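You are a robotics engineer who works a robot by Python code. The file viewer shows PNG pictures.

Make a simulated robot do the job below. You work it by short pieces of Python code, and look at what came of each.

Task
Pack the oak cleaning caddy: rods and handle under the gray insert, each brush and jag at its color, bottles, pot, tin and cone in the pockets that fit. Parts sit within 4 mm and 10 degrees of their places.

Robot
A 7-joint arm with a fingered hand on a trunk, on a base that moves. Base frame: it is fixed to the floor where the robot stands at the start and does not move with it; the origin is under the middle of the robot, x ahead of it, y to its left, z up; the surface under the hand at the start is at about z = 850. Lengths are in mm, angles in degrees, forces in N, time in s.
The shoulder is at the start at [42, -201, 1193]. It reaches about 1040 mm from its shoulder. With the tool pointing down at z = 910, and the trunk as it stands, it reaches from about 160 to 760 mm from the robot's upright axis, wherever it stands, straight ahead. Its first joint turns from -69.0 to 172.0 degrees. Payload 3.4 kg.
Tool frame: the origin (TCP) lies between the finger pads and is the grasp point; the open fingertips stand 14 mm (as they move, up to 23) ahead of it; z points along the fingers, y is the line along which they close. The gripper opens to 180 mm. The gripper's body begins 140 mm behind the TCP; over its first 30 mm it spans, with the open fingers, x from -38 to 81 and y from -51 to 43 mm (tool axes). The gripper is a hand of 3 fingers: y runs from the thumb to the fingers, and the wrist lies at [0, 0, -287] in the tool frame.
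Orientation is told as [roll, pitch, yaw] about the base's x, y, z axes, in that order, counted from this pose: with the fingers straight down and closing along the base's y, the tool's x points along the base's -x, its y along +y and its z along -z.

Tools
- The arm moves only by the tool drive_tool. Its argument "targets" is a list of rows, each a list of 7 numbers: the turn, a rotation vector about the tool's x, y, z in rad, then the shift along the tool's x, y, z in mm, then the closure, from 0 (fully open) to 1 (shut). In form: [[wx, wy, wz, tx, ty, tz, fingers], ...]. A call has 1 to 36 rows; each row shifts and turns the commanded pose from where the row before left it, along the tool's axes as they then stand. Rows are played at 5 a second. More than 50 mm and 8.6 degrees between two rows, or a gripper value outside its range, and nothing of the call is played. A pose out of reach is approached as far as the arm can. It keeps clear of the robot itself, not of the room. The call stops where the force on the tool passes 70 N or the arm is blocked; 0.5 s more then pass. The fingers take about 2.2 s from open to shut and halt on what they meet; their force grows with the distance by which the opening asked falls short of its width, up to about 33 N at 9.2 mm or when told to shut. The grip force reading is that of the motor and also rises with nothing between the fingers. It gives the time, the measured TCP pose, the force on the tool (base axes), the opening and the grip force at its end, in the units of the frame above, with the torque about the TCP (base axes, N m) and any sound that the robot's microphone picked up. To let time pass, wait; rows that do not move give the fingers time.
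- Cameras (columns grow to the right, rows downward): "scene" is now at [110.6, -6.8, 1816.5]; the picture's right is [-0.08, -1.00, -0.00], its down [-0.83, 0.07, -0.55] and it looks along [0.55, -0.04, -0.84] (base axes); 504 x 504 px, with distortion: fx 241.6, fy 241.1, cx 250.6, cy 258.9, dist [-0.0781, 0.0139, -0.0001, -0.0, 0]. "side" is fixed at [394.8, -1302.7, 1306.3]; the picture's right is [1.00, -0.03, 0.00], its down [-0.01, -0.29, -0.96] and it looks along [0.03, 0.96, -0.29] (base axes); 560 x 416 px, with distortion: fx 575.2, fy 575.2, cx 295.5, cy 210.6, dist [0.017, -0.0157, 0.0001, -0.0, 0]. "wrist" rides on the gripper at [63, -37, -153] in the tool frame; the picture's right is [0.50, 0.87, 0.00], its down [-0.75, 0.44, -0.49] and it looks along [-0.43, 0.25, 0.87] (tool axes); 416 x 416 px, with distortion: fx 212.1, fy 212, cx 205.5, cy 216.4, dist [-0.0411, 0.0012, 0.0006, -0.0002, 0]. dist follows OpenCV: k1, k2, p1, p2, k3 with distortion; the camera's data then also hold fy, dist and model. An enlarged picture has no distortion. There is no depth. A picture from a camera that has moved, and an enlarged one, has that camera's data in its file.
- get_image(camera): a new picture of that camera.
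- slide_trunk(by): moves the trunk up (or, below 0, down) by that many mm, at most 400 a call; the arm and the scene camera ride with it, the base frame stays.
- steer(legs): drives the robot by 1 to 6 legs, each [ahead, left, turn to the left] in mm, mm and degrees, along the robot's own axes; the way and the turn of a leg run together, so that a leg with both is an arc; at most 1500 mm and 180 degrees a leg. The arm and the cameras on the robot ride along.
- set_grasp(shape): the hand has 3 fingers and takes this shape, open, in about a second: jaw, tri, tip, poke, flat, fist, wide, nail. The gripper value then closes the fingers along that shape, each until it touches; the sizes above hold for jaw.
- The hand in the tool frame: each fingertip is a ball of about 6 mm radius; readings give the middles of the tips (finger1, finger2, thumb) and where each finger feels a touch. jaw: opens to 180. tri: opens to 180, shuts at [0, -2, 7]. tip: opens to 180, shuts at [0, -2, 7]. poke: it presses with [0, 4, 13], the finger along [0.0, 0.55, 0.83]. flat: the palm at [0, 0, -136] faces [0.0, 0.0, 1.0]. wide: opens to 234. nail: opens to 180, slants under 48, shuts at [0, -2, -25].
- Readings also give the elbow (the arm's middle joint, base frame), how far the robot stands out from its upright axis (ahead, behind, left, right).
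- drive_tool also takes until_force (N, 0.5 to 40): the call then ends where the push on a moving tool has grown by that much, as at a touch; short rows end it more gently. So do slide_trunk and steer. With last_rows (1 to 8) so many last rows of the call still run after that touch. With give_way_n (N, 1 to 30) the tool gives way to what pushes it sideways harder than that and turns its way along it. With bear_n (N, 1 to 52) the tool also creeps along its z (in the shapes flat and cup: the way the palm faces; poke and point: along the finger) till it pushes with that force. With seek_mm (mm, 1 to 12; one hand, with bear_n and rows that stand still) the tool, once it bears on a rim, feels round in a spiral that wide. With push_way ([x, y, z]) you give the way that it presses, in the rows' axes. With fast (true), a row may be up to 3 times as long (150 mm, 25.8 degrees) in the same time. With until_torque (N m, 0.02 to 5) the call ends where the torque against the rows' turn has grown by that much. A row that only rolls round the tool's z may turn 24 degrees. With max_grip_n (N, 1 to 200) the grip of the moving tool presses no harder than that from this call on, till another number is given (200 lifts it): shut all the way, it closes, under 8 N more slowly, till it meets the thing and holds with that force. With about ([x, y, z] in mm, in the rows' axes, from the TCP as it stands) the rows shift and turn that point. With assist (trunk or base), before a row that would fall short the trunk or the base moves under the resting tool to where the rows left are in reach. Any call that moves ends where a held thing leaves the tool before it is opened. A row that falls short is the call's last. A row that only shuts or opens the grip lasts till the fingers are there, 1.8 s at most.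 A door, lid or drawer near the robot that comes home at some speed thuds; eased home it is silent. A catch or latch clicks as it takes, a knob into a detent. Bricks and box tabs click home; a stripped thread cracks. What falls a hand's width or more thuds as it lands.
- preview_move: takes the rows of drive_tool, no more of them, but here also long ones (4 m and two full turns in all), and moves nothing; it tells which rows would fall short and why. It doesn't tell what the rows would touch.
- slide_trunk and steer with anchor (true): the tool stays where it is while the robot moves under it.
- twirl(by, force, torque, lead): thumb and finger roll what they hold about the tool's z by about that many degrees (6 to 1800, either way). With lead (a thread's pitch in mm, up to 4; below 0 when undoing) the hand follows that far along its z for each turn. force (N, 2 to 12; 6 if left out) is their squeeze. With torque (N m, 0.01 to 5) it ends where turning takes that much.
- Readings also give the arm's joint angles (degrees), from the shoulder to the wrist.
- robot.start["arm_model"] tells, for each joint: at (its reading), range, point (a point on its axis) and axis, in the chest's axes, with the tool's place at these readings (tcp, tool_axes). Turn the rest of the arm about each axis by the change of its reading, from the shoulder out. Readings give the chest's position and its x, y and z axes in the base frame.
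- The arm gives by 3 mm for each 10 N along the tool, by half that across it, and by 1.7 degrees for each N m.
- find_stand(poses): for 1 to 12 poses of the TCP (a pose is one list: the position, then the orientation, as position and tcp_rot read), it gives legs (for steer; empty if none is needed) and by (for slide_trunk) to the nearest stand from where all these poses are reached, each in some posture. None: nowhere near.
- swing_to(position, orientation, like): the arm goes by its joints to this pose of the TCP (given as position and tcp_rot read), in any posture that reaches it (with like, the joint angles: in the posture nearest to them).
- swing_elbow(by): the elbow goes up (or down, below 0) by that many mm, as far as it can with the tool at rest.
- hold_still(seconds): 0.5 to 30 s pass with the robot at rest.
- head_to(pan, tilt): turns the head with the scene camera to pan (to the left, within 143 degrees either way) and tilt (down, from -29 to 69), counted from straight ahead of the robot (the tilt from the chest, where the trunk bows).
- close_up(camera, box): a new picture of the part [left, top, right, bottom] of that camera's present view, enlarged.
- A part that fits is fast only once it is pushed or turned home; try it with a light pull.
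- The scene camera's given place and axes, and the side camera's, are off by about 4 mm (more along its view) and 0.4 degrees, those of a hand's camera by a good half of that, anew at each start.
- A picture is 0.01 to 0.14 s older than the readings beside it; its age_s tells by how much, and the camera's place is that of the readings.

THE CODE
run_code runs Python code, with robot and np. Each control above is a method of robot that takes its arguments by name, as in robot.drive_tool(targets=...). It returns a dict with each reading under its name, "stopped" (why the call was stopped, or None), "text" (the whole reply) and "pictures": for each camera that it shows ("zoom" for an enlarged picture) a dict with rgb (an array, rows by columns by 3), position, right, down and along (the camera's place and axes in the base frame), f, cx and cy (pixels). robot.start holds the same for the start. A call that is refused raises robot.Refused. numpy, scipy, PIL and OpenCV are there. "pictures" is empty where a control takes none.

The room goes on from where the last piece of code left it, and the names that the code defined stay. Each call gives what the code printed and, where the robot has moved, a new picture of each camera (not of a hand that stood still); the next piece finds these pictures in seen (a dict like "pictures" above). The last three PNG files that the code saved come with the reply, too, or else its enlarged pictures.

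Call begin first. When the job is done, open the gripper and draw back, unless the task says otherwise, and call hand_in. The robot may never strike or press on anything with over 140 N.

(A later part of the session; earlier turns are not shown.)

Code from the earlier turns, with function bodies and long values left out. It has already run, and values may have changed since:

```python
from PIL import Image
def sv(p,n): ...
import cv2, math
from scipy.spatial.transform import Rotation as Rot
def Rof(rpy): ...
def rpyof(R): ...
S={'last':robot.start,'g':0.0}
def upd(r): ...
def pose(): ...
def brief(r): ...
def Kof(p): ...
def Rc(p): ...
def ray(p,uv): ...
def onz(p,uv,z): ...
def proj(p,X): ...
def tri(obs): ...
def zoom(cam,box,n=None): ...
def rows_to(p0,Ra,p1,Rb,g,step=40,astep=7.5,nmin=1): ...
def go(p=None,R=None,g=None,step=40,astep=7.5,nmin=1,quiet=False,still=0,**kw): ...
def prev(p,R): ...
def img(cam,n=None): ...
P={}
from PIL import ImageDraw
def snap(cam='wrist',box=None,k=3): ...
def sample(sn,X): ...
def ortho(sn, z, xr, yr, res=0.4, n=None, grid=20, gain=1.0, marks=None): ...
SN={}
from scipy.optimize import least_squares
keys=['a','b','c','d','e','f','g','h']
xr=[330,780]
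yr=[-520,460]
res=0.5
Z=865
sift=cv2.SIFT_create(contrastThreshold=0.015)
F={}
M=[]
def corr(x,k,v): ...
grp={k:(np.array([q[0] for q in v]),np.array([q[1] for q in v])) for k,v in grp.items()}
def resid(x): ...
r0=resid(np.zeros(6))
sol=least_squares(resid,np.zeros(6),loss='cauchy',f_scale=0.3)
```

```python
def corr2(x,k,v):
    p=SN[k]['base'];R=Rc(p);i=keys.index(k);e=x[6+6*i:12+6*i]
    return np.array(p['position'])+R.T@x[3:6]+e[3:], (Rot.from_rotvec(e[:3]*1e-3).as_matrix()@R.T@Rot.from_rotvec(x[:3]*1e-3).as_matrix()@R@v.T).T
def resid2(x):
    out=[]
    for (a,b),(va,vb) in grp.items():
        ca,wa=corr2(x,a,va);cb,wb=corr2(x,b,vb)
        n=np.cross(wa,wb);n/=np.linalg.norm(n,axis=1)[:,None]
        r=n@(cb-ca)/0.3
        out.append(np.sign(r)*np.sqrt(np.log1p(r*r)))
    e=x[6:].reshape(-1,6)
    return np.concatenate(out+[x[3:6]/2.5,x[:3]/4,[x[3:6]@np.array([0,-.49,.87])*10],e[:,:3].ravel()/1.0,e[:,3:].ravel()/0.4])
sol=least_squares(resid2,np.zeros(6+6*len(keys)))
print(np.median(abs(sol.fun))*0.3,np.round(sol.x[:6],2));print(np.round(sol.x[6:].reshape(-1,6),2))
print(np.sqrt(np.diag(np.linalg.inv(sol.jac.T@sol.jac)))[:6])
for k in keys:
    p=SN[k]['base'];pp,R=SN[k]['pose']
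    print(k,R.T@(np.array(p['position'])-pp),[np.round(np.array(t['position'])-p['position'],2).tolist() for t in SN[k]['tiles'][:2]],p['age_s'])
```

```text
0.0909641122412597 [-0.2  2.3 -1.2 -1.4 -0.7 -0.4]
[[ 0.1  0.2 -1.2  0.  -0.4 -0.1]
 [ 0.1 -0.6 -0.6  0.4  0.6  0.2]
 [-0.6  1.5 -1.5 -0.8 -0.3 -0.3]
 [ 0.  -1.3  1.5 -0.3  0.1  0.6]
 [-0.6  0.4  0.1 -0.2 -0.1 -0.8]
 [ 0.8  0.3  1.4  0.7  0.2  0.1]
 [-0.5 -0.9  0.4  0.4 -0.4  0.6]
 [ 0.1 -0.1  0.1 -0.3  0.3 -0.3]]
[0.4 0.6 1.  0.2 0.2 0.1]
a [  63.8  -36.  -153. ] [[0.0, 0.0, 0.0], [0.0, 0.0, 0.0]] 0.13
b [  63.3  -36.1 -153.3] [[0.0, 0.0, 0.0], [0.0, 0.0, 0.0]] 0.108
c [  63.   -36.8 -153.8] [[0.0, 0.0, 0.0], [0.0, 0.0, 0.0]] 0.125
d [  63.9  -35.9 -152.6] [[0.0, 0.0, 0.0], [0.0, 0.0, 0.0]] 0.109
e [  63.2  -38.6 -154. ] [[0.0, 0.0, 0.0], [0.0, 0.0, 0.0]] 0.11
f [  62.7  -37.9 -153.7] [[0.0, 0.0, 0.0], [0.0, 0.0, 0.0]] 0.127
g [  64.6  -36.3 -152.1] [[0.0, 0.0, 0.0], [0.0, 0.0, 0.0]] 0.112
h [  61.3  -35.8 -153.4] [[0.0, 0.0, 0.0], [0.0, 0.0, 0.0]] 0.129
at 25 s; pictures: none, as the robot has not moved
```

```python
HE=sol.x[:6].copy()
def fixp(p):
    if p.get('fixed'): return p
    R=Rc(p);Rn=(R.T@Rot.from_rotvec(HE[:3]*1e-3).as_matrix()).T
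    p['position']=np.array(p['position'])+R.T@HE[3:6]
    p['right'],p['down'],p['along']=Rn;p['fixed']=True
    return p
for k in SN:
    fixp(SN[k]['base'])
    for t in SN[k]['tiles']: fixp(t)
def img(cam,n=None):
    p=dict(robot.get_image(camera=cam)['pictures'][cam])
    if cam=='wrist': fixp(p)
    if n: sv(p,n)
    return p
def zoom(cam,box,n=None):
    p=dict(robot.close_up(camera=cam,box=[int(x) for x in box])['pictures']['zoom'])
    if cam=='wrist': fixp(p)
    if n: sv(p,n)
    return p
def hold(s=0.5,q=True):
    r=upd(robot.hold_still(seconds=s))
    if not q: brief(r)
    return r
hold(q=False);hold(q=False)
def sweep(ks,xr,yr,zs,res=0.4):
    out=[]
    for z in zs:
        G=[]
        for k in ks:
            g=cv2.cvtColor(ortho(SN[k],z,xr,yr,res),cv2.COLOR_RGB2GRAY).astype(np.float32)
            g=cv2.GaussianBlur(g,(0,0),1.2)-cv2.GaussianBlur(g,(0,0),6)
            g=g-g.mean();G.append(g/np.linalg.norm(g))
        out.append(np.mean([np.sum(G[i]*G[j]) for i in range(len(G)) for j in range(i)]))
    out=np.array(out);i=out.argmax();return zs[i],round(float(out[i]),2)
print('table',sweep(['a','c','d','e','h'],[570,600],[10,75],np.arange(840,860,0.5)))
print('caddy top',sweep(['a','c','d','e','h'],[470,535],[-140,70],np.arange(885,915,0.5)))
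print('insert top',sweep(['a','d','e','h'],[630,675],[-85,0],np.arange(855,880,0.5)))
print('comb L',sweep(['a','c','d','e','h'],[385,440],[-5,18],np.arange(855,895,0.5)))
print('comb R',sweep(['a','c','d','h'],[385,440],[-160,-135],np.arange(855,895,0.5)))
print('floor',sweep(['a','c','d','h'],[390,430],[-110,-20],np.arange(850,875,0.5)))
print('rack',sweep(['a','g','e','h'],[420,515],[190,210],np.arange(855,895,0.5)))
print('rod end',sweep(['a','g','e','h'],[460,515],[150,175],np.arange(855,895,0.5)))
```

```text
t 25.6 pos [519.6, -2.5, 1030.8] rot [-0.2, -0.2, 89.7] F [0.2, -0.4, -0.1] gap 179.8 gf 0.0 stop None
t 26.1 pos [519.6, -2.4, 1030.6] rot [-0.2, -0.2, 89.7] F [0.1, -0.4, 0.0] gap 179.8 gf 0.1 stop None
table (np.float64(846.5), 0.6)
caddy top (np.float64(891.0), 0.73)
insert top (np.float64(859.5), 0.72)
comb L (np.float64(871.0), 0.77)
comb R (np.float64(871.5), 0.63)
floor (np.float64(855.5), 0.67)
rack (np.float64(868.0), 0.81)
rod end (np.float64(867.5), 0.82)
at 26 s; pictures: scene, wrist, side
```

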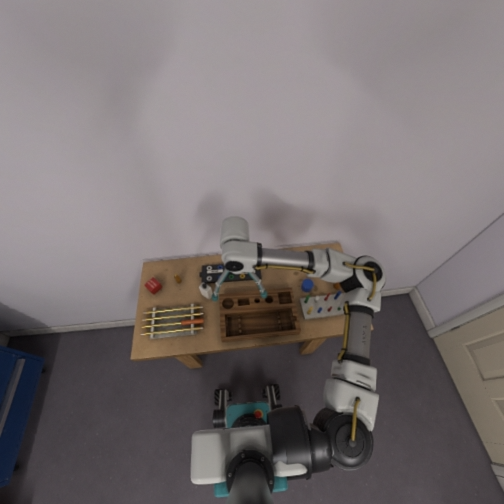

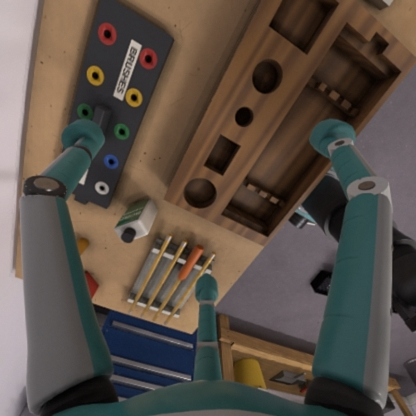

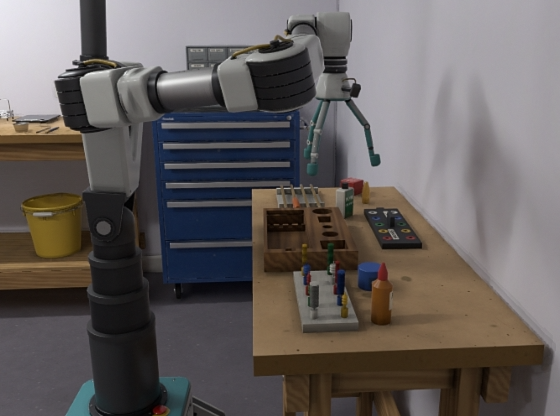

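```python
def multi(ks,z,xr,yr,res,n,grid=10,gain=1.5,axis=1,marks=None):
    ims=[]
    for k in ks:
        ortho(SN[k] if isinstance(k,str) else k,z,xr,yr,res,'tmp.jpg.bmp',grid=grid,gain=gain,marks=marks); ims.append(np.array(Image.open('tmp.jpg.bmp')))
    Image.fromarray(np.concatenate(ims,axis)).save(n)
multi(['c','h'],871.3,[355,475],[-220,80],0.25,'a.png',gain=1.8,axis=0)
multi(['a','g'],868,[380,525],[140,420],0.25,'b.png',gain=1.2,axis=0)
p=zoom('side',[260,195,325,265],'c.png')
```

```text
at 26 s; pictures: a.png, b.png, c.png
```

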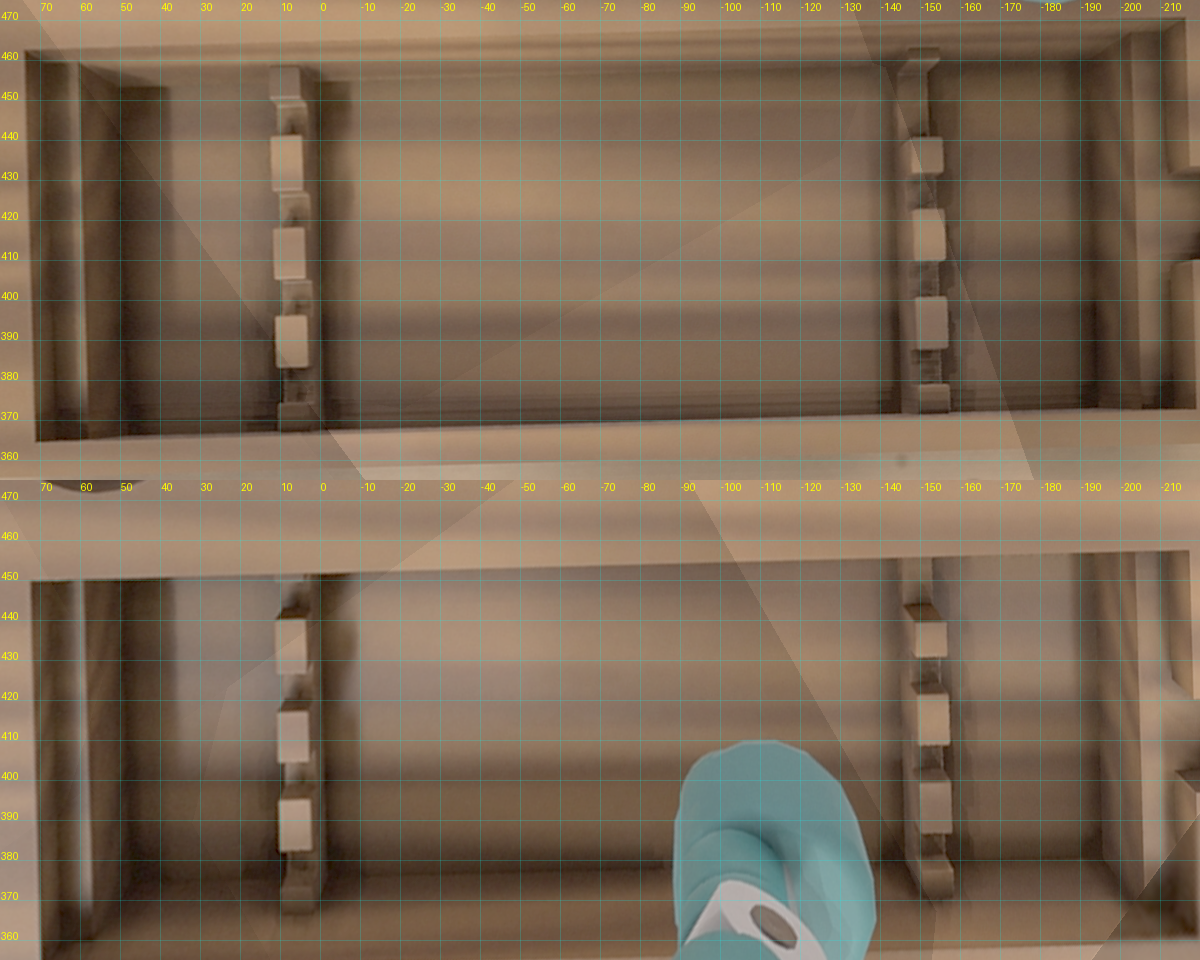

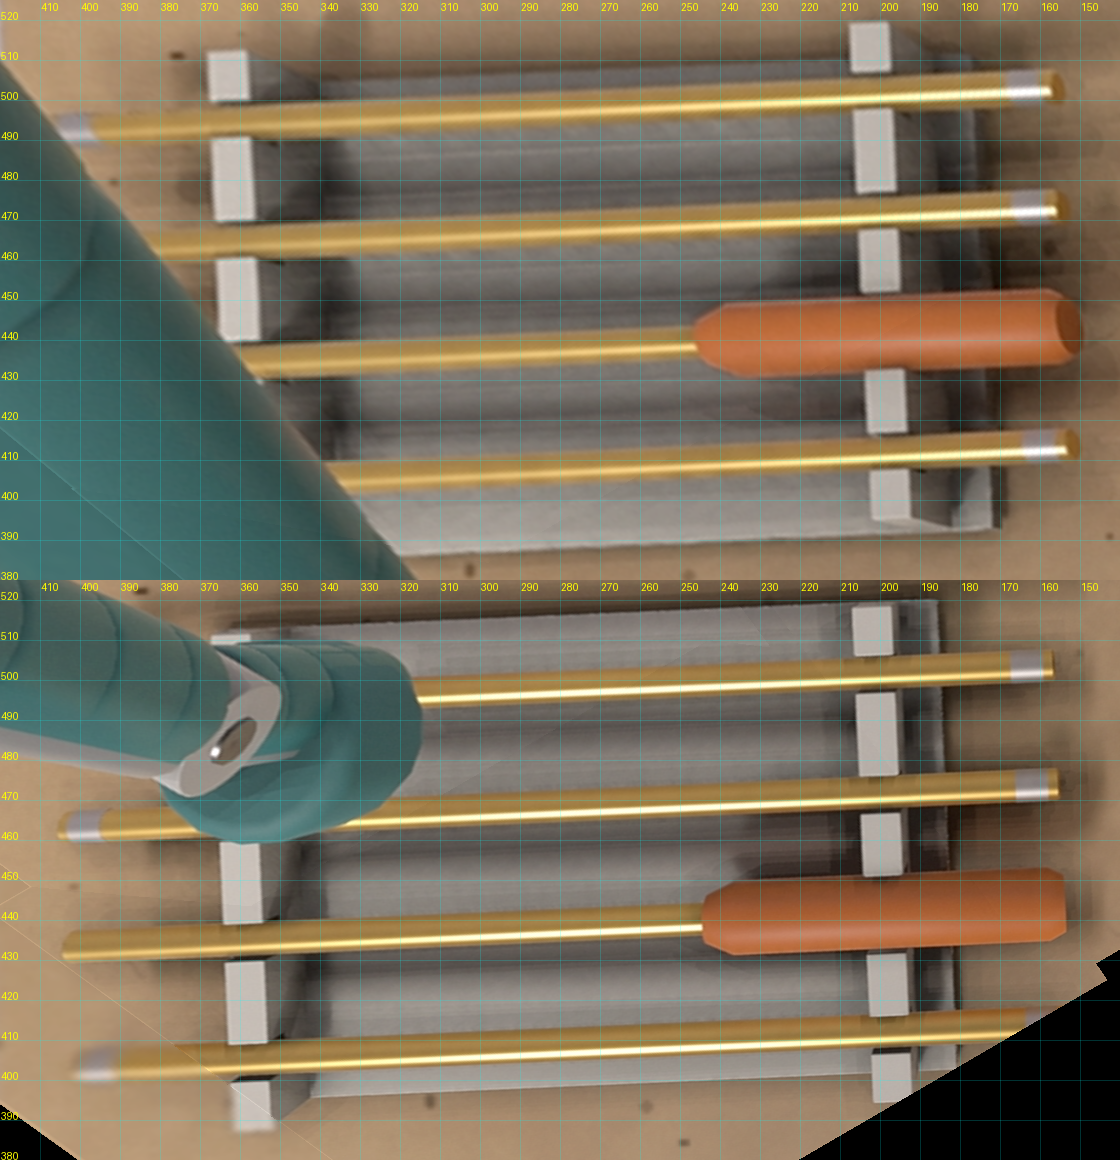

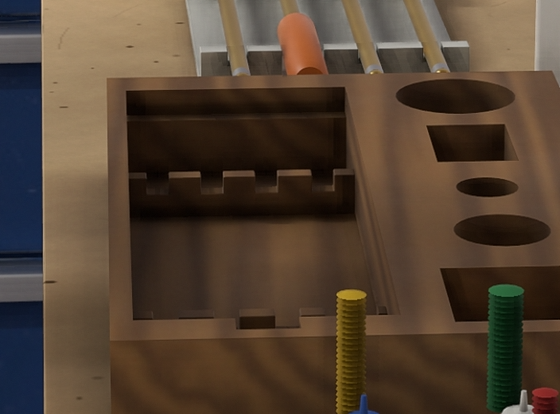

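```python
def grip(g,n=1,**kw):
    S['g']=g
    r=upd(robot.drive_tool(targets=[[0,0,0,0,0,0,g]]*n,**kw)); return r
def shape(s):
    r=upd(robot.set_grasp(shape=s));S['g']=0.0;return r
def zat(cam,X,size,n=None,base=None):
    b=base or img(cam);uv=proj(b,X)[0];H,W=b['rgb'].shape[:2]
    d=(np.array(X)-b['position'])@b['along'];h=max(size*b['f']/d/2,H/12);w=h*W/H
    u=min(max(uv[0],w),W-w);v=min(max(uv[1],h),H-h)
    return zoom(cam,[round(u-w),round(v-h),round(u+w),round(v+h)],n)
def cat(ps,n,axis=1,cols=None):
    ims=[np.asarray(p['rgb'] if isinstance(p,dict) else p).astype(np.uint8) for p in ps]
    H=max(i.shape[0] for i in ims);W=max(i.shape[1] for i in ims)
    if cols is None: cols=len(ims) if axis==1 else 1
    rows=math.ceil(len(ims)/cols);out=np.zeros((rows*H,cols*W,3),np.uint8)
    for j,i in enumerate(ims): out[(j//cols)*H:(j//cols)*H+i.shape[0],(j%cols)*W:(j%cols)*W+i.shape[1]]=i
    Image.fromarray(out).save(n)
go([450,-380,1060],[0,0,90],still=2)
L=[];Wl=[]
for s in ['jaw','tip','nail']:
    shape(s)
    for g in [0.85,0.96]:
        r=grip(g,2);print(s,g,r['finger_gap'],r['fingertips'],r['grip_force'])
        L.append(zat('side',pose()[0]+[0,0,25],120))
        Wl.append(zoom('wrist',[145,150,265,270]))
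cat(L,'a.png',cols=2);cat(Wl,'b.png',cols=2)
```

```text
t 28.9 pos [447.9, -379.9, 1060.4] rot [0.0, 0.1, 90.3] F [0.6, 1.1, 0.3] gap 179.8 gf 0.0 stop None
jaw 0.85 25.8 [[15.9, 8.8, 6.9], [-15.8, 9.2, 6.6], [0.2, -17.4, 7.2]] 0.0
jaw 0.96 7.0 [[5.1, 2.5, 6.1], [-5.3, 3.8, 6.0], [0.0, -6.4, 5.7]] 0.1
tip 0.85 25.1 [[15.3, 8.5, 7.4], [-14.9, 9.2, 7.6], [-0.3, -16.4, 6.6]] 0.0
tip 0.96 8.0 [[7.4, 4.1, 6.2], [-7.2, 4.4, 6.2], [-0.1, -8.8, 6.9]] 0.1
nail 0.85 26.1 [[16.8, 10.4, -25.3], [-16.9, 10.0, -25.0], [0.2, -19.8, -25.8]] 0.1
nail 0.96 7.1 [[8.1, 5.0, -24.9], [-7.8, 5.5, -25.0], [-0.1, -10.3, -24.0]] 0.0
at 44 s; pictures: scene, wrist, side, a.png, b.png
```

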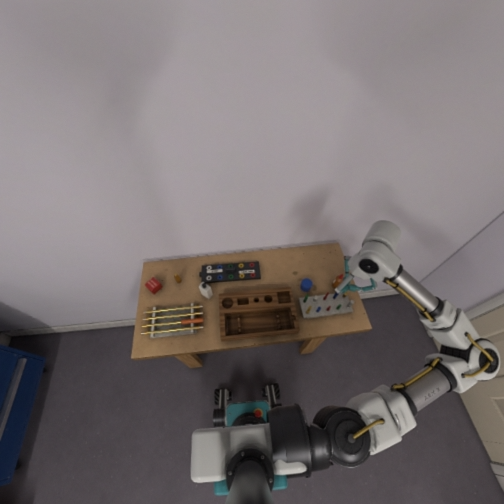

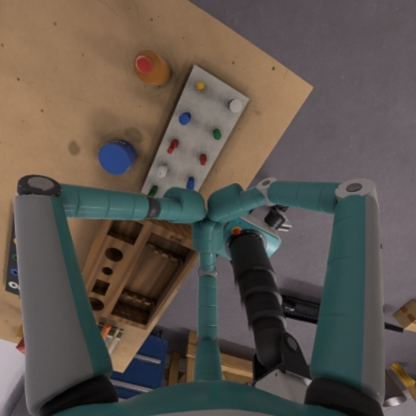

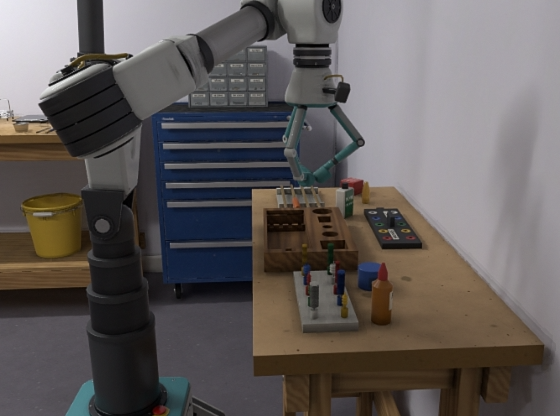

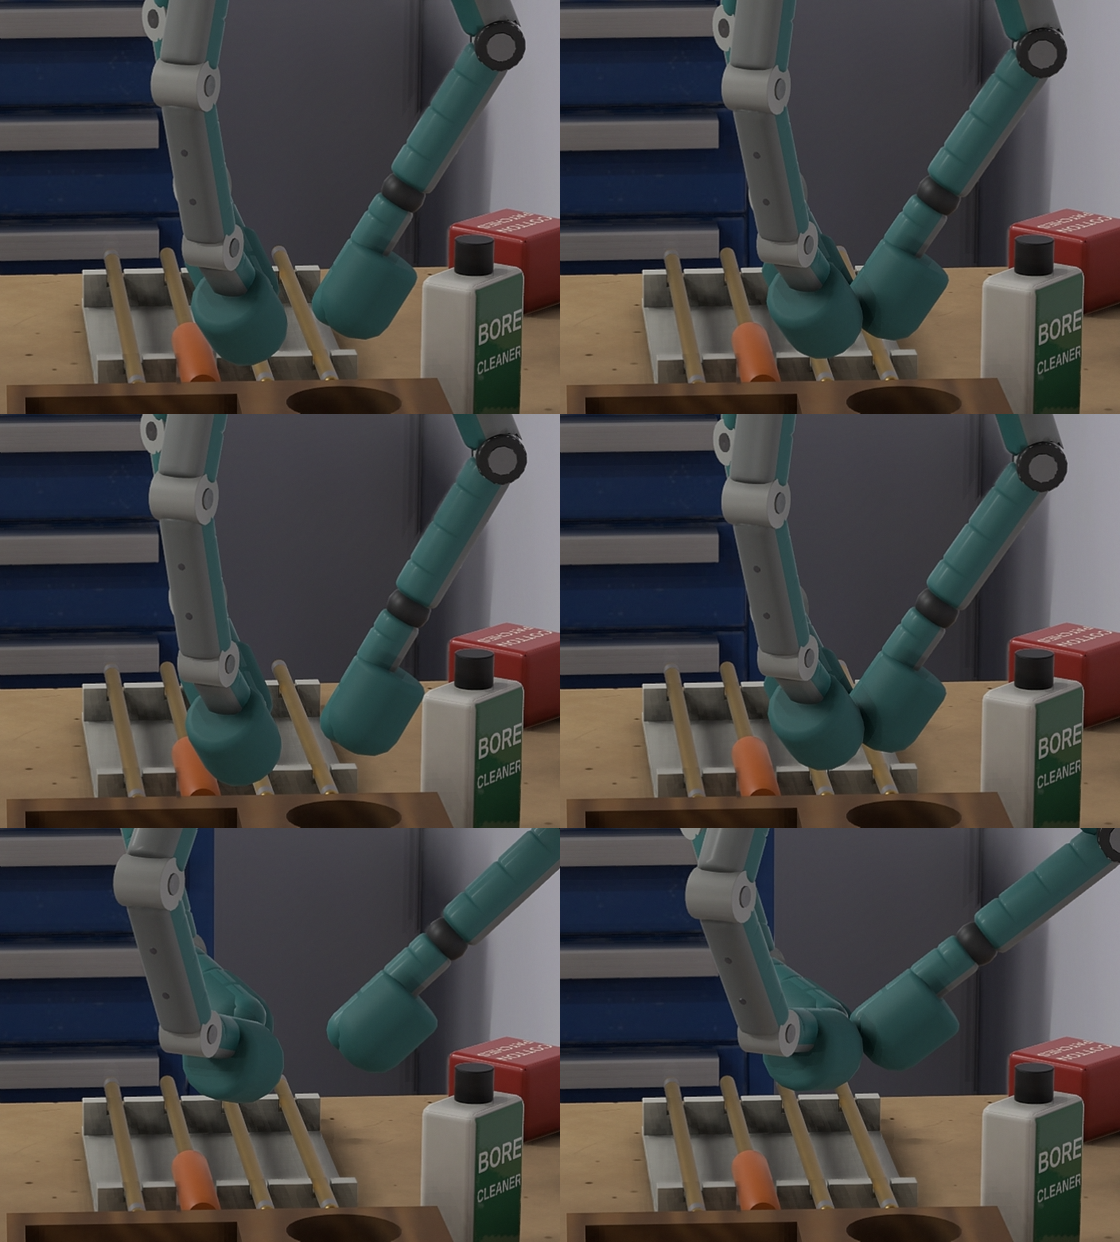

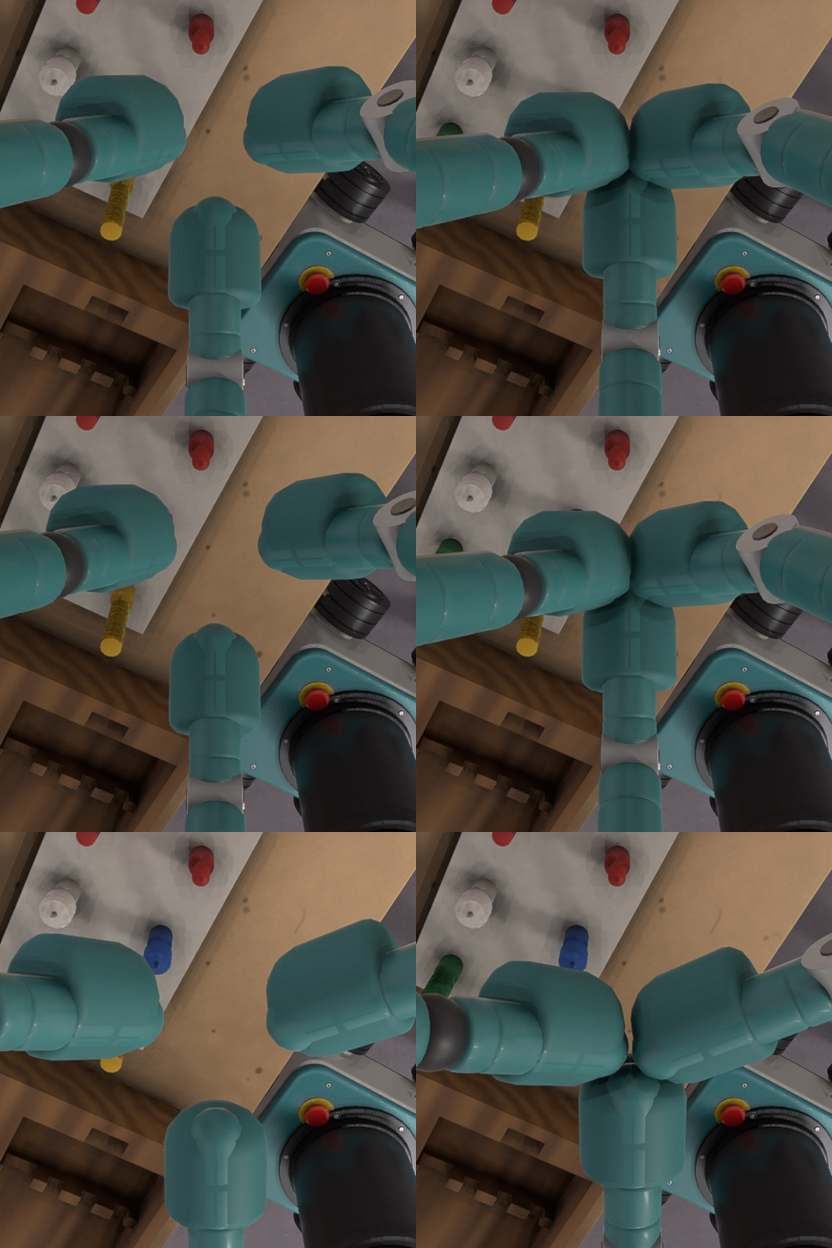

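```python
def planeview(sn,O,ex,ey,xr,yr,res,n=None,grid=10,gain=1.3,marks=None):
    xs=np.arange(xr[0],xr[1],res);ys=np.arange(yr[0],yr[1],res)
    X=np.array(O)[None,None]+xs[None,:,None]*np.array(ex)+ys[:,None,None]*np.array(ey)
    o=sample(sn,X);o=(255*np.clip(o/255.,0,1)**(1/gain)).astype(np.uint8)
    im=Image.fromarray(o);d=ImageDraw.Draw(im,'RGBA')
    if grid:
        for x in range(int(math.ceil(xr[0]/grid)*grid),int(xr[1]),grid):
            u=(x-xr[0])/res;d.line([u,0,u,im.height],fill=(0,255,255,60));d.text((u+1,1),str(x),fill=(255,255,0,255))
        for y in range(int(math.ceil(yr[0]/grid)*grid),int(yr[1]),grid):
            v=(y-yr[0])/res;d.line([0,v,im.width,v],fill=(0,255,255,60));d.text((1,v-10),str(y),fill=(255,255,0,255))
    for m in (marks if marks is not None else []):
        u=(m[0]-xr[0])/res;v=(m[1]-yr[0])/res;r=(m[2] if len(m)>2 else 1)/res
        d.ellipse([u-r,v-r,u+r,v+r],outline=(255,0,255,255))
    if n: im.save(n)
    return np.array(im)
shape('jaw');grip(0.9)
pt=np.array([520,-400,1130.]);cs=P['side0']['position'];v=(pt-cs)/np.linalg.norm(pt-cs)
xa=-v;ya=np.cross([0,0,-1],xa);ya/=np.linalg.norm(ya);Rv=np.c_[xa,ya,np.cross(xa,ya)]
print(rpyof(Rv))
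go(pt,Rv);hold()
L=[]
for g in [0.89,0.8]:
    r=grip(g,2);r=hold();p,R=pose();print(r['fingertips'],r['finger_gap'])
    z=zat('side',p-R[:,2]*25,120)
    L.append(planeview(z,p,R[:,1],R[:,2],[-70,50],[-80,30],0.2,marks=[[t[1],t[2],6] for t in r['fingertips']]))
cat(L,'a.png')
```

```text
[ 0.  10.9 82.1]
t 50.1 pos [524.5, -397.4, 1130.9] rot [0.1, 10.8, 82.1] F [0.1, -0.5, 0.1] gap 16.7 gf 0.1 stop None
[[13.4, 8.5, 7.1], [-13.8, 8.3, 7.3], [-0.7, -15.9, 8.2]] 18.7
[[20.4, 12.4, 7.0], [-21.4, 11.7, 7.9], [-0.1, -24.6, 8.3]] 34.5
at 54 s; pictures: scene, wrist, side, a.png
```

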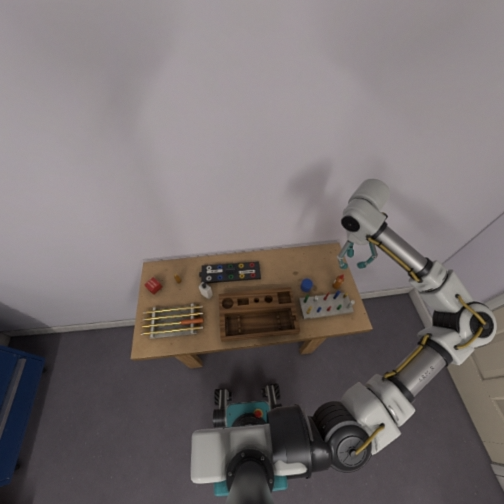

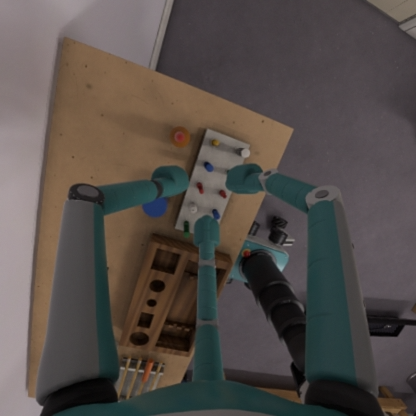

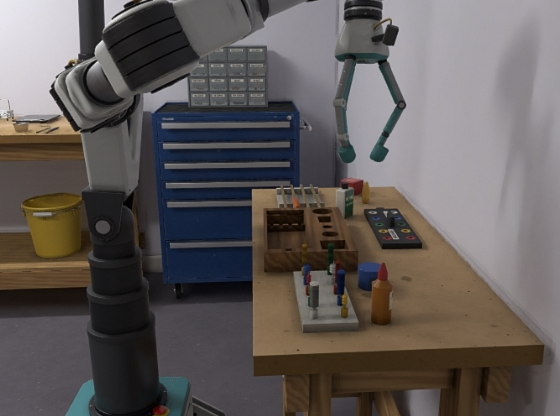

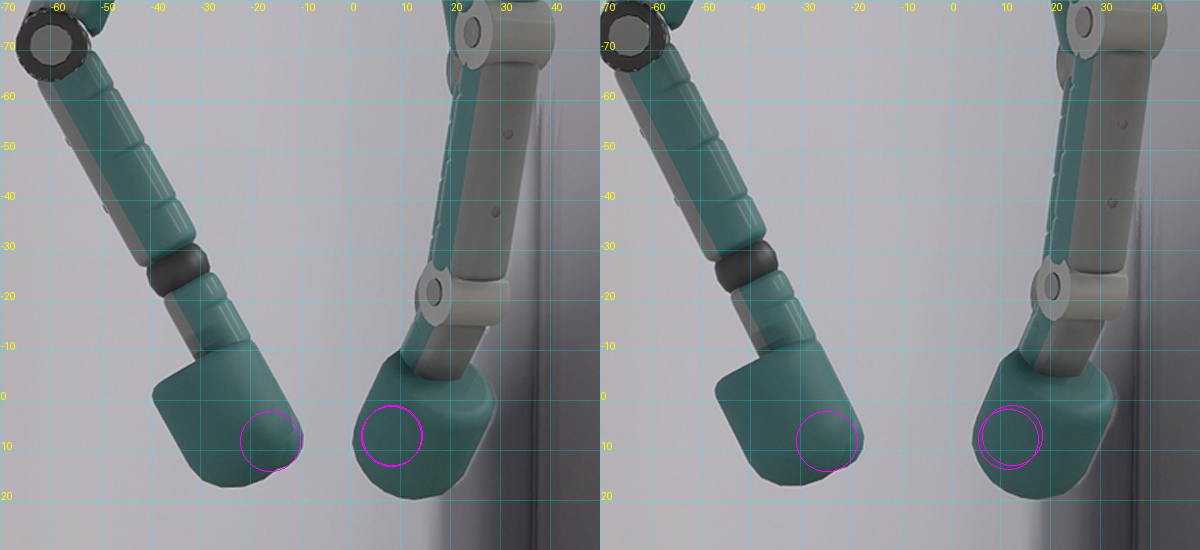

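```python
go([680,-200,1000],[0,0,0],g=0.89)
go([680,-200,880],[0,0,0]);hold(q=False)
r=go([680,-200,852],[0,0,0],step=1.5,until_force=2)
print(r['text'])
r=hold();print(r['text'])
z1=zat('side',pose()[0],100,'a.png')
go([680,-200,900],[0,0,0])
```

```text
t 57.0 pos [681.1, -197.3, 998.2] rot [-0.3, 0.1, -0.1] F [0.4, -0.3, 0.3] gap 20.4 gf 0.1 stop None
t 58.5 pos [677.2, -200.9, 881.3] rot [0.2, -0.2, 0.0] F [0.4, -1.2, -0.6] gap 20.4 gf 0.2 stop None
t 59.0 pos [679.7, -200.4, 878.9] rot [0.2, -0.2, 0.0] F [0.2, 0.3, -0.9] gap 20.4 gf 0.0 stop None
t 61.9 pos [680.6, -202.7, 862.9] rot [0.1, -0.2, 0.0] F [-0.1, -0.3, 1.3] gap 21.2 gf 0.0 stop stopped in row 12: the force on the tool changed by as much as was asked; the commanded pose now lies on the row's line, as far along as the tool got
t: 61.9
position: [680.6, -202.7, 862.9]
tcp_rot: [0.1, -0.2, 0.0]
force: [-0.1, -0.3, 1.3]
torque: [0.01, 0.01, 0.01]
finger_gap: 21.2
grip_force: 0.0
shape: jaw
fingertips: [[14.1, 7.9, 7.2], [-13.8, 7.9, 7.2], [0.1, -16.2, 7.2]]
touch: [-, -, [1.1, -18.2, 14.8]]
joint angles: [101.3, 34.2, -108.8, 84.7, 97.4, -76.0, -41.4]
elbow: [375.4, -389.7, 1233.5]
joints allow a turn about the tool's z of: [220.0, -130.0]
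trunk travel left (down, up): [-309.0, 234.0]
robot x, y, heading: [2.2, -3.3, 0.0]
stands out: [744.0, 256.0, 239.0, 480.0]
chest position: [22.7, -4.9, 1202.5]
chest axes: [[0.9977, 0.0003, -0.0684], [0.0, 1.0, 0.0039], [0.0684, -0.0039, 0.9976]]
head pan, tilt: [-4.6, 56.5]
stopped in row 12: the force on the tool changed by as much as was asked; the commanded pose now lies on the row's line, as far along as the tool got
t: 62.4
position: [680.6, -202.7, 862.9]
tcp_rot: [0.1, -0.2, 0.0]
force: [-0.3, -0.9, 1.0]
mean force: [-0.58, -0.31, 1.25]
torque: [-0.03, 0.02, -0.02]
finger_gap: 21.0
grip_force: 0.0
shape: jaw
fingertips: [[14.1, 7.9, 7.2], [-13.8, 7.9, 7.2], [0.1, -16.2, 7.2]]
touch: [-, -, [0.5, -16.9, 13.9]]
joint angles: [101.3, 34.3, -108.8, 84.7, 97.4, -76.0, -41.4]
elbow: [372.9, -394.2, 1234.8]
trunk travel left (down, up): [-309.0, 234.0]
robot x, y, heading: [2.3, -3.3, 0.0]
stands out: [744.0, 256.0, 239.0, 480.0]
chest position: [22.8, -4.9, 1202.6]
chest axes: [[0.9977, 0.0003, -0.0684], [0.0, 1.0, 0.0039], [0.0684, -0.0039, 0.9976]]
head pan, tilt: [-4.6, 56.5]
t 63.2 pos [679.9, -198.5, 900.4] rot [-0.1, 0.3, 0.0] F [-0.4, 0.4, 0.4] gap 20.9 gf 0.0 stop None
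at 63 s; pictures: scene, wrist, side, a.png
```

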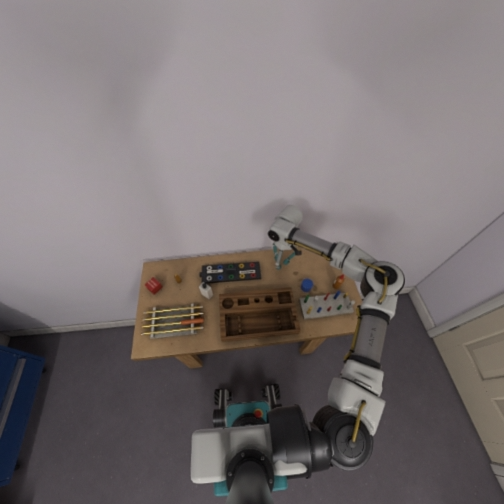

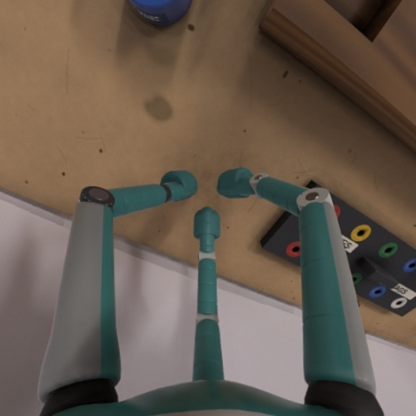

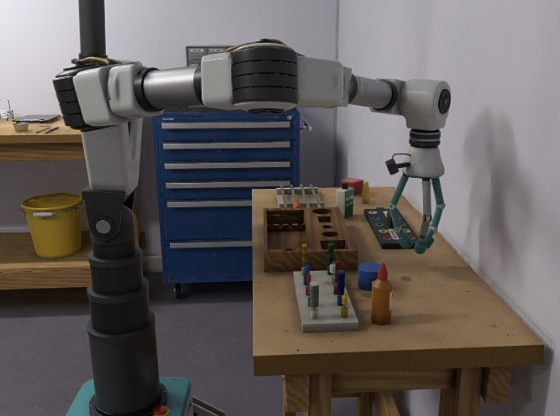

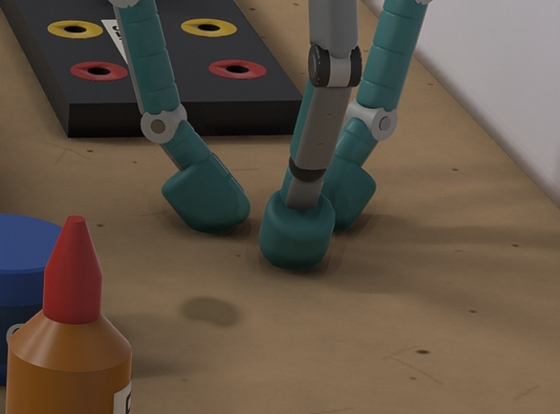

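```python
for i in range(3): r=hold(q=False)
print(robot.preview_move(targets=[[0,0,0,0,0,0,S['g']]])['text'], r['fingertips'])
for d in [[0,0,0],[1,0,0],[1,0,0],[-1,0,0],[-1,0,0],[0,1,0],[0,1,0],[0,-1,0],[0,-1,0],[0,0,1],[0,0,1],[0,0,-1],[0,0,-1]]:
    r=upd(robot.drive_tool(targets=[[0,0,0]+d+[S['g']]]));a=r['position'];r=hold();print(d,a,r['position'],r['tcp_rot'])
go([680,-200,900],[40,0,0]);hold(q=False)
r=go([680,-200,855],[40,0,0],step=2,until_force=2)
r=hold();print(r['text'])
p,R=pose();print([p+R@np.array(t) for t in r['fingertips']])
z1=zat('side',pose()[0],100,'a.png')
go([680,-200,920],[40,0,0]);go([680,-200,1000],[0,0,0])
```

```text
t 63.7 pos [680.3, -198.4, 900.4] rot [-0.2, 0.4, 0.0] F [-0.3, 0.4, 0.8] gap 20.9 gf 0.0 stop None
t 64.2 pos [680.2, -198.4, 900.4] rot [-0.2, 0.4, 0.0] F [-0.3, 0.4, 0.4] gap 20.9 gf 0.0 stop None
t 64.8 pos [680.1, -198.5, 900.4] rot [-0.2, 0.4, 0.0] F [-0.6, -0.7, -0.6] gap 20.9 gf 0.1 stop None
every row is in reach
fingertips at the last pose, as now bent (base frame): [[665.0, -192.0, 894.0], [693.0, -192.0, 894.0], [679.0, -216.0, 894.0]] [[14.1, 7.9, 7.2], [-13.8, 7.9, 7.2], [0.1, -16.2, 7.2]]
[0, 0, 0] [680.1, -198.5, 900.4] [680.1, -198.5, 900.4] [-0.2, 0.4, 0.0]
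[1, 0, 0] [679.6, -197.9, 901.3] [679.6, -198.0, 901.4] [-0.2, 0.4, 0.0]
[1, 0, 0] [677.5, -199.0, 901.3] [677.4, -199.3, 901.2] [-0.2, 0.4, 0.0]
[-1, 0, 0] [677.5, -199.3, 901.2] [677.5, -199.3, 901.2] [-0.2, 0.4, 0.0]
[-1, 0, 0] [680.5, -199.6, 900.2] [680.3, -199.4, 900.2] [-0.2, 0.4, 0.0]
[0, 1, 0] [680.3, -199.4, 900.3] [679.1, -198.4, 901.3] [-0.2, 0.4, 0.0]
[0, 1, 0] [679.6, -198.3, 900.7] [679.9, -198.2, 901.2] [-0.2, 0.4, 0.0]
[0, -1, 0] [679.3, -198.3, 901.6] [679.3, -198.2, 901.6] [-0.2, 0.4, 0.0]
[0, -1, 0] [679.3, -199.3, 900.6] [679.2, -199.3, 900.5] [-0.2, 0.4, 0.0]
[0, 0, 1] [679.2, -199.3, 900.5] [679.5, -200.1, 899.6] [-0.2, 0.4, 0.0]
[0, 0, 1] [679.9, -200.2, 898.2] [679.9, -200.2, 898.1] [-0.2, 0.4, 0.0]
[0, 0, -1] [679.4, -199.6, 899.4] [679.3, -200.4, 898.4] [-0.2, 0.4, 0.0]
[0, 0, -1] [679.4, -200.3, 898.5] [679.7, -199.5, 899.7] [-0.2, 0.4, 0.0]
t 79.2 pos [677.9, -199.5, 900.3] rot [39.9, -0.3, 0.1] F [-0.7, 0.1, -0.2] gap 20.9 gf 0.0 stop None
t 79.7 pos [678.0, -199.7, 900.1] rot [39.9, -0.3, 0.1] F [-0.8, -0.5, -0.2] gap 20.9 gf 0.1 stop None
t 83.8 pos [680.7, -200.8, 871.4] rot [40.0, -0.2, 0.1] F [0.2, 1.3, 1.4] gap 20.4 gf 0.1 stop stopped in row 18: the force on the tool changed by as much as was asked; the commanded pose now lies on the row's line, as far along as the tool got
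t: 84.3
position: [680.3, -200.6, 871.8]
tcp_rot: [40.0, -0.2, 0.1]
force: [0.5, 0.2, 3.3]
mean force: [0.36, 0.37, 2.14]
torque: [-0.04, -0.03, -0.01]
finger_gap: 20.6
grip_force: 0.1
shape: jaw
fingertips: [[14.1, 7.9, 7.2], [-13.8, 7.9, 7.2], [1.0, -16.3, 7.6]]
touch: [-, -, [0.7, -16.5, 13.4]]
joint angles: [87.4, 46.9, -88.9, 73.2, 124.3, -69.5, -72.4]
elbow: [324.6, -458.3, 1170.1]
trunk travel left (down, up): [-306.0, 236.0]
robot x, y, heading: [2.3, -3.3, 0.0]
stands out: [743.0, 256.0, 239.0, 535.0]
chest position: [23.4, -5.5, 1199.5]
chest axes: [[0.9975, 0.0004, -0.0702], [0.0, 1.0, 0.0048], [0.0702, -0.0047, 0.9975]]
head pan, tilt: [-4.6, 56.5]
[array([ 666.2, -189.9,  871.3]), array([ 694.1, -189.9,  871.4]), array([ 679.4, -208.2,  855.5])]
t 85.2 pos [680.9, -199.8, 919.6] rot [40.0, 0.3, 0.1] F [-0.1, -0.1, -0.1] gap 21.5 gf 0.2 stop None
t 87.0 pos [679.2, -199.2, 999.7] rot [0.1, 0.1, -0.3] F [0.3, 0.5, 0.2] gap 21.5 gf 0.1 stop None
at 87 s; pictures: scene, wrist, side, a.png
```

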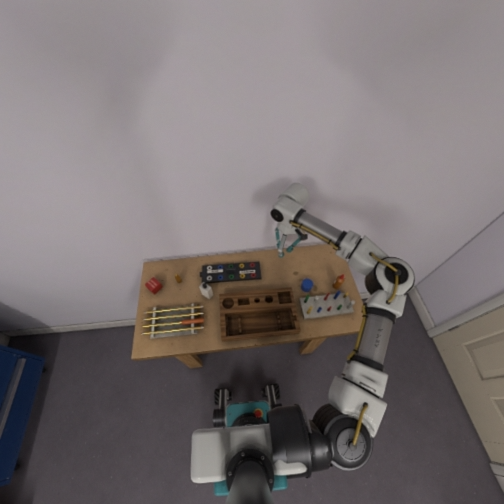

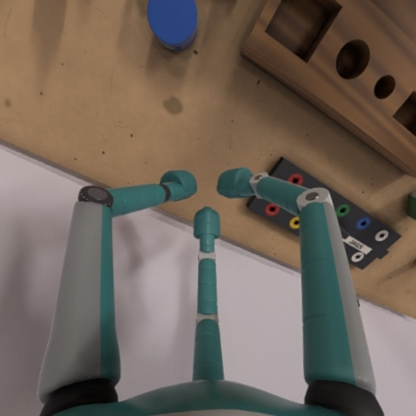

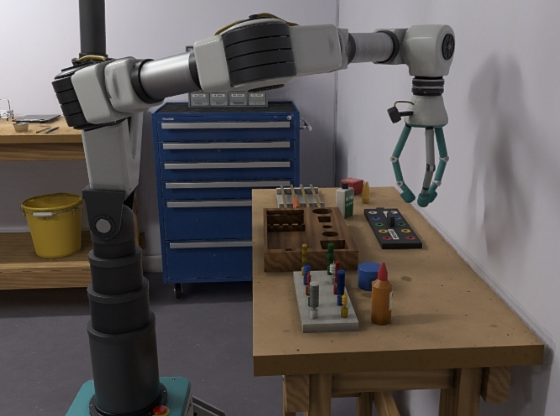

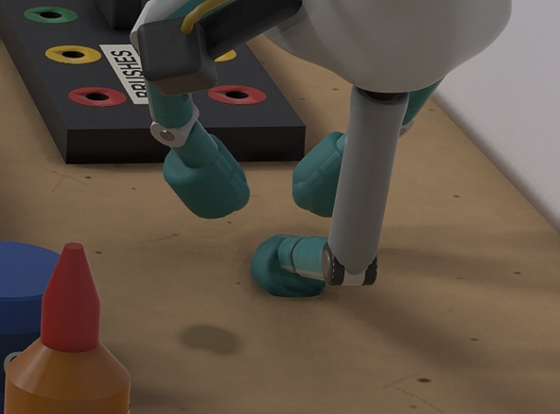

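```python
print('table@touch',sweep(['b','d','f'],[620,720],[-290,-110],np.arange(840,860,0.5)),sweep(['b','e'],[650,700],[-290,-200],np.arange(840,860,0.5)))
HE[3:6]+=-3*np.array([0,-.49,.87])
for k in SN:
    for p in [SN[k]['base']]+SN[k]['tiles']: p['position']=p['position']+np.array([0,0,3.])
def med(ks,z,xr,yr,res,n=None,grid=10,gain=1.5,marks=None):
    ims=[]
    for k in ks:
        o=ortho(SN[k] if isinstance(k,str) else k,z,xr,yr,res).astype(np.float32)
        bad=(o.sum(2)==0)|((o[...,1]>o[...,0]+15)&(o[...,2]>o[...,0]+15)&(abs(o[...,1]-o[...,2])<15))
        bad=cv2.dilate(bad.astype(np.uint8),np.ones((9,9)))>0
        o[bad]=np.nan;ims.append(o)
    import warnings
    with warnings.catch_warnings():
        warnings.simplefilter('ignore');o=np.nan_to_num(np.nanmean(ims,0))
    o=(255*np.clip(o/255.,0,1)**(1/gain)).astype(np.uint8)
    im=Image.fromarray(o);d=ImageDraw.Draw(im,'RGBA')
    for x in range(int(math.ceil(xr[0]/grid)*grid),int(xr[1]),grid):
        v=(xr[1]-x)/res;d.line([0,v,im.width,v],fill=(0,255,255,40));d.text((1,v-10),str(x),fill=(255,255,0,255))
    for y in range(int(math.ceil(yr[0]/grid)*grid),int(yr[1]),grid):
        u=(yr[1]-y)/res;d.line([u,0,u,im.height],fill=(0,255,255,40));d.text((u+1,1),str(y),fill=(255,255,0,255))
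    for m in (marks if marks is not None else []):
        u=(yr[1]-m[1])/res;v=(xr[1]-m[0])/res
        d.line([u-5,v,u+5,v],fill=(255,0,255,255));d.line([u,v-5,u,v+5],fill=(255,0,255,255))
    if n: im.save(n)
med(['a','c','d','e','f','h'],894,[350,560],[-230,90],0.25,'a.png')
print('ledge R',sweep(['a','c','d','e','h'],[385,445],[-207,-197],np.arange(870,893,0.5)))
print('ledge L',sweep(['a','c','d','e','h'],[385,445],[54,62],np.arange(870,893,0.5)))
```

```text
table@touch (np.float64(846.5), 0.27) (np.float64(845.0), 0.24)
ledge R (np.float64(882.5), 0.82)
ledge L (np.float64(882.5), 0.83)
at 87 s; pictures: a.png
```

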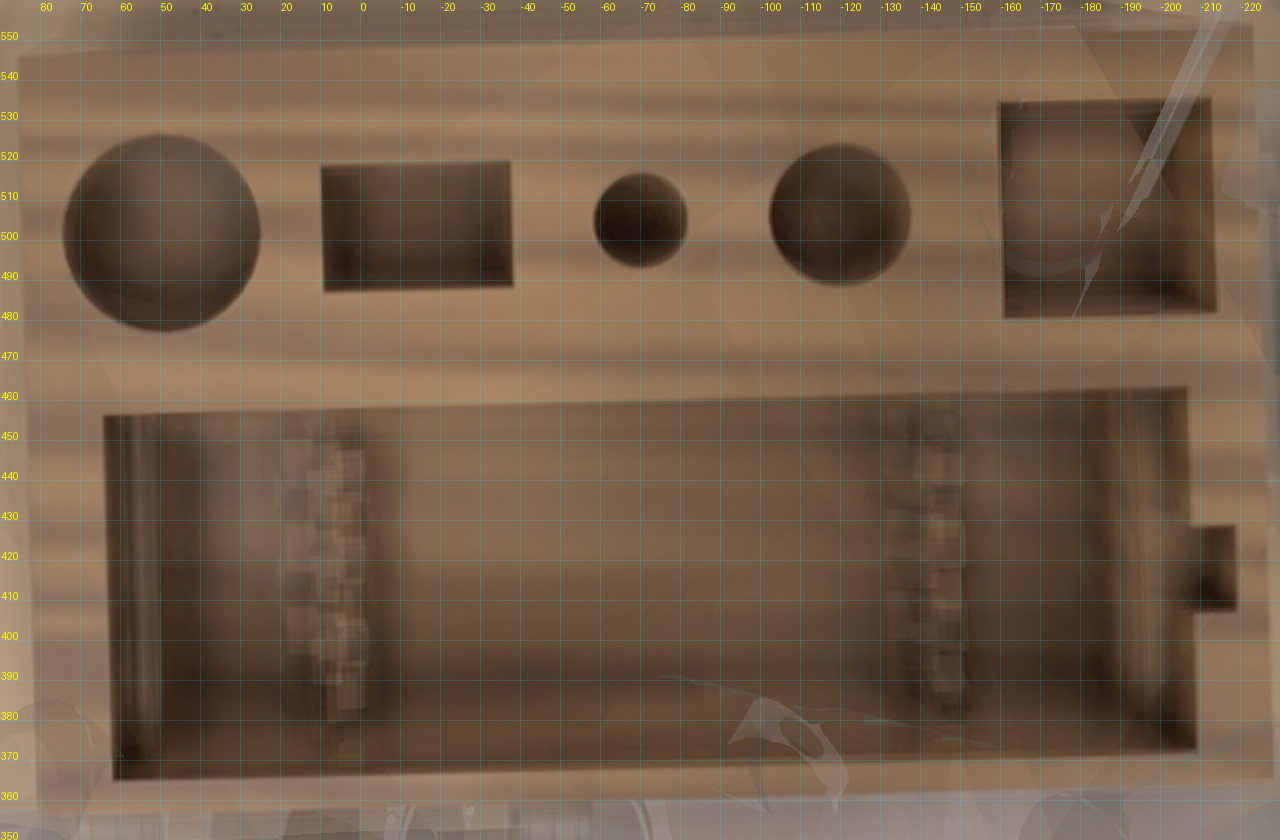

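```python
CA=1.545;CC=np.array([414.3,-72.5,0]);CU=np.array([math.cos(math.radians(CA)),math.sin(math.radians(CA)),0]);CV=np.array([-CU[1],CU[0],0]);EZ=np.array([0,0,1.])
def cad(u,v,z): return CC+u*CU+v*CV+z*EZ
def tocad(p): q=np.array(p)-CC; return np.array([q@CU,q@CV,q[2]])
# planeview: right = -v, down = -u
L=[]
for k in ['c','d','h']:
    L.append(planeview(SN[k],cad(0,0,882.3),-CV,-CU,[-145,-110],[-50,50],0.2,grid=5,gain=2))
    L.append(planeview(SN[k],cad(0,0,882.3),-CV,-CU,[115,150],[-50,50],0.2,grid=5,gain=2))
cat(L,'a.png')
L=[]
for k in ['c','d','h']:
    L.append(planeview(SN[k],cad(0,0,874.3),-CV,-CU,[-95,-65],[-50,50],0.15,grid=5,gain=2))
    L.append(planeview(SN[k],cad(0,0,874.3),-CV,-CU,[65,95],[-50,50],0.15,grid=5,gain=2))
cat(L,'b.png')
z=zoom('side',[255,190,348,259])
planeview(z,cad(0,76,0),CU,-EZ,[-60,60],[-905,-845],0.12,'c.png',grid=5,gain=2);
```

```text
at 87 s; pictures: a.png, b.png, c.png
```

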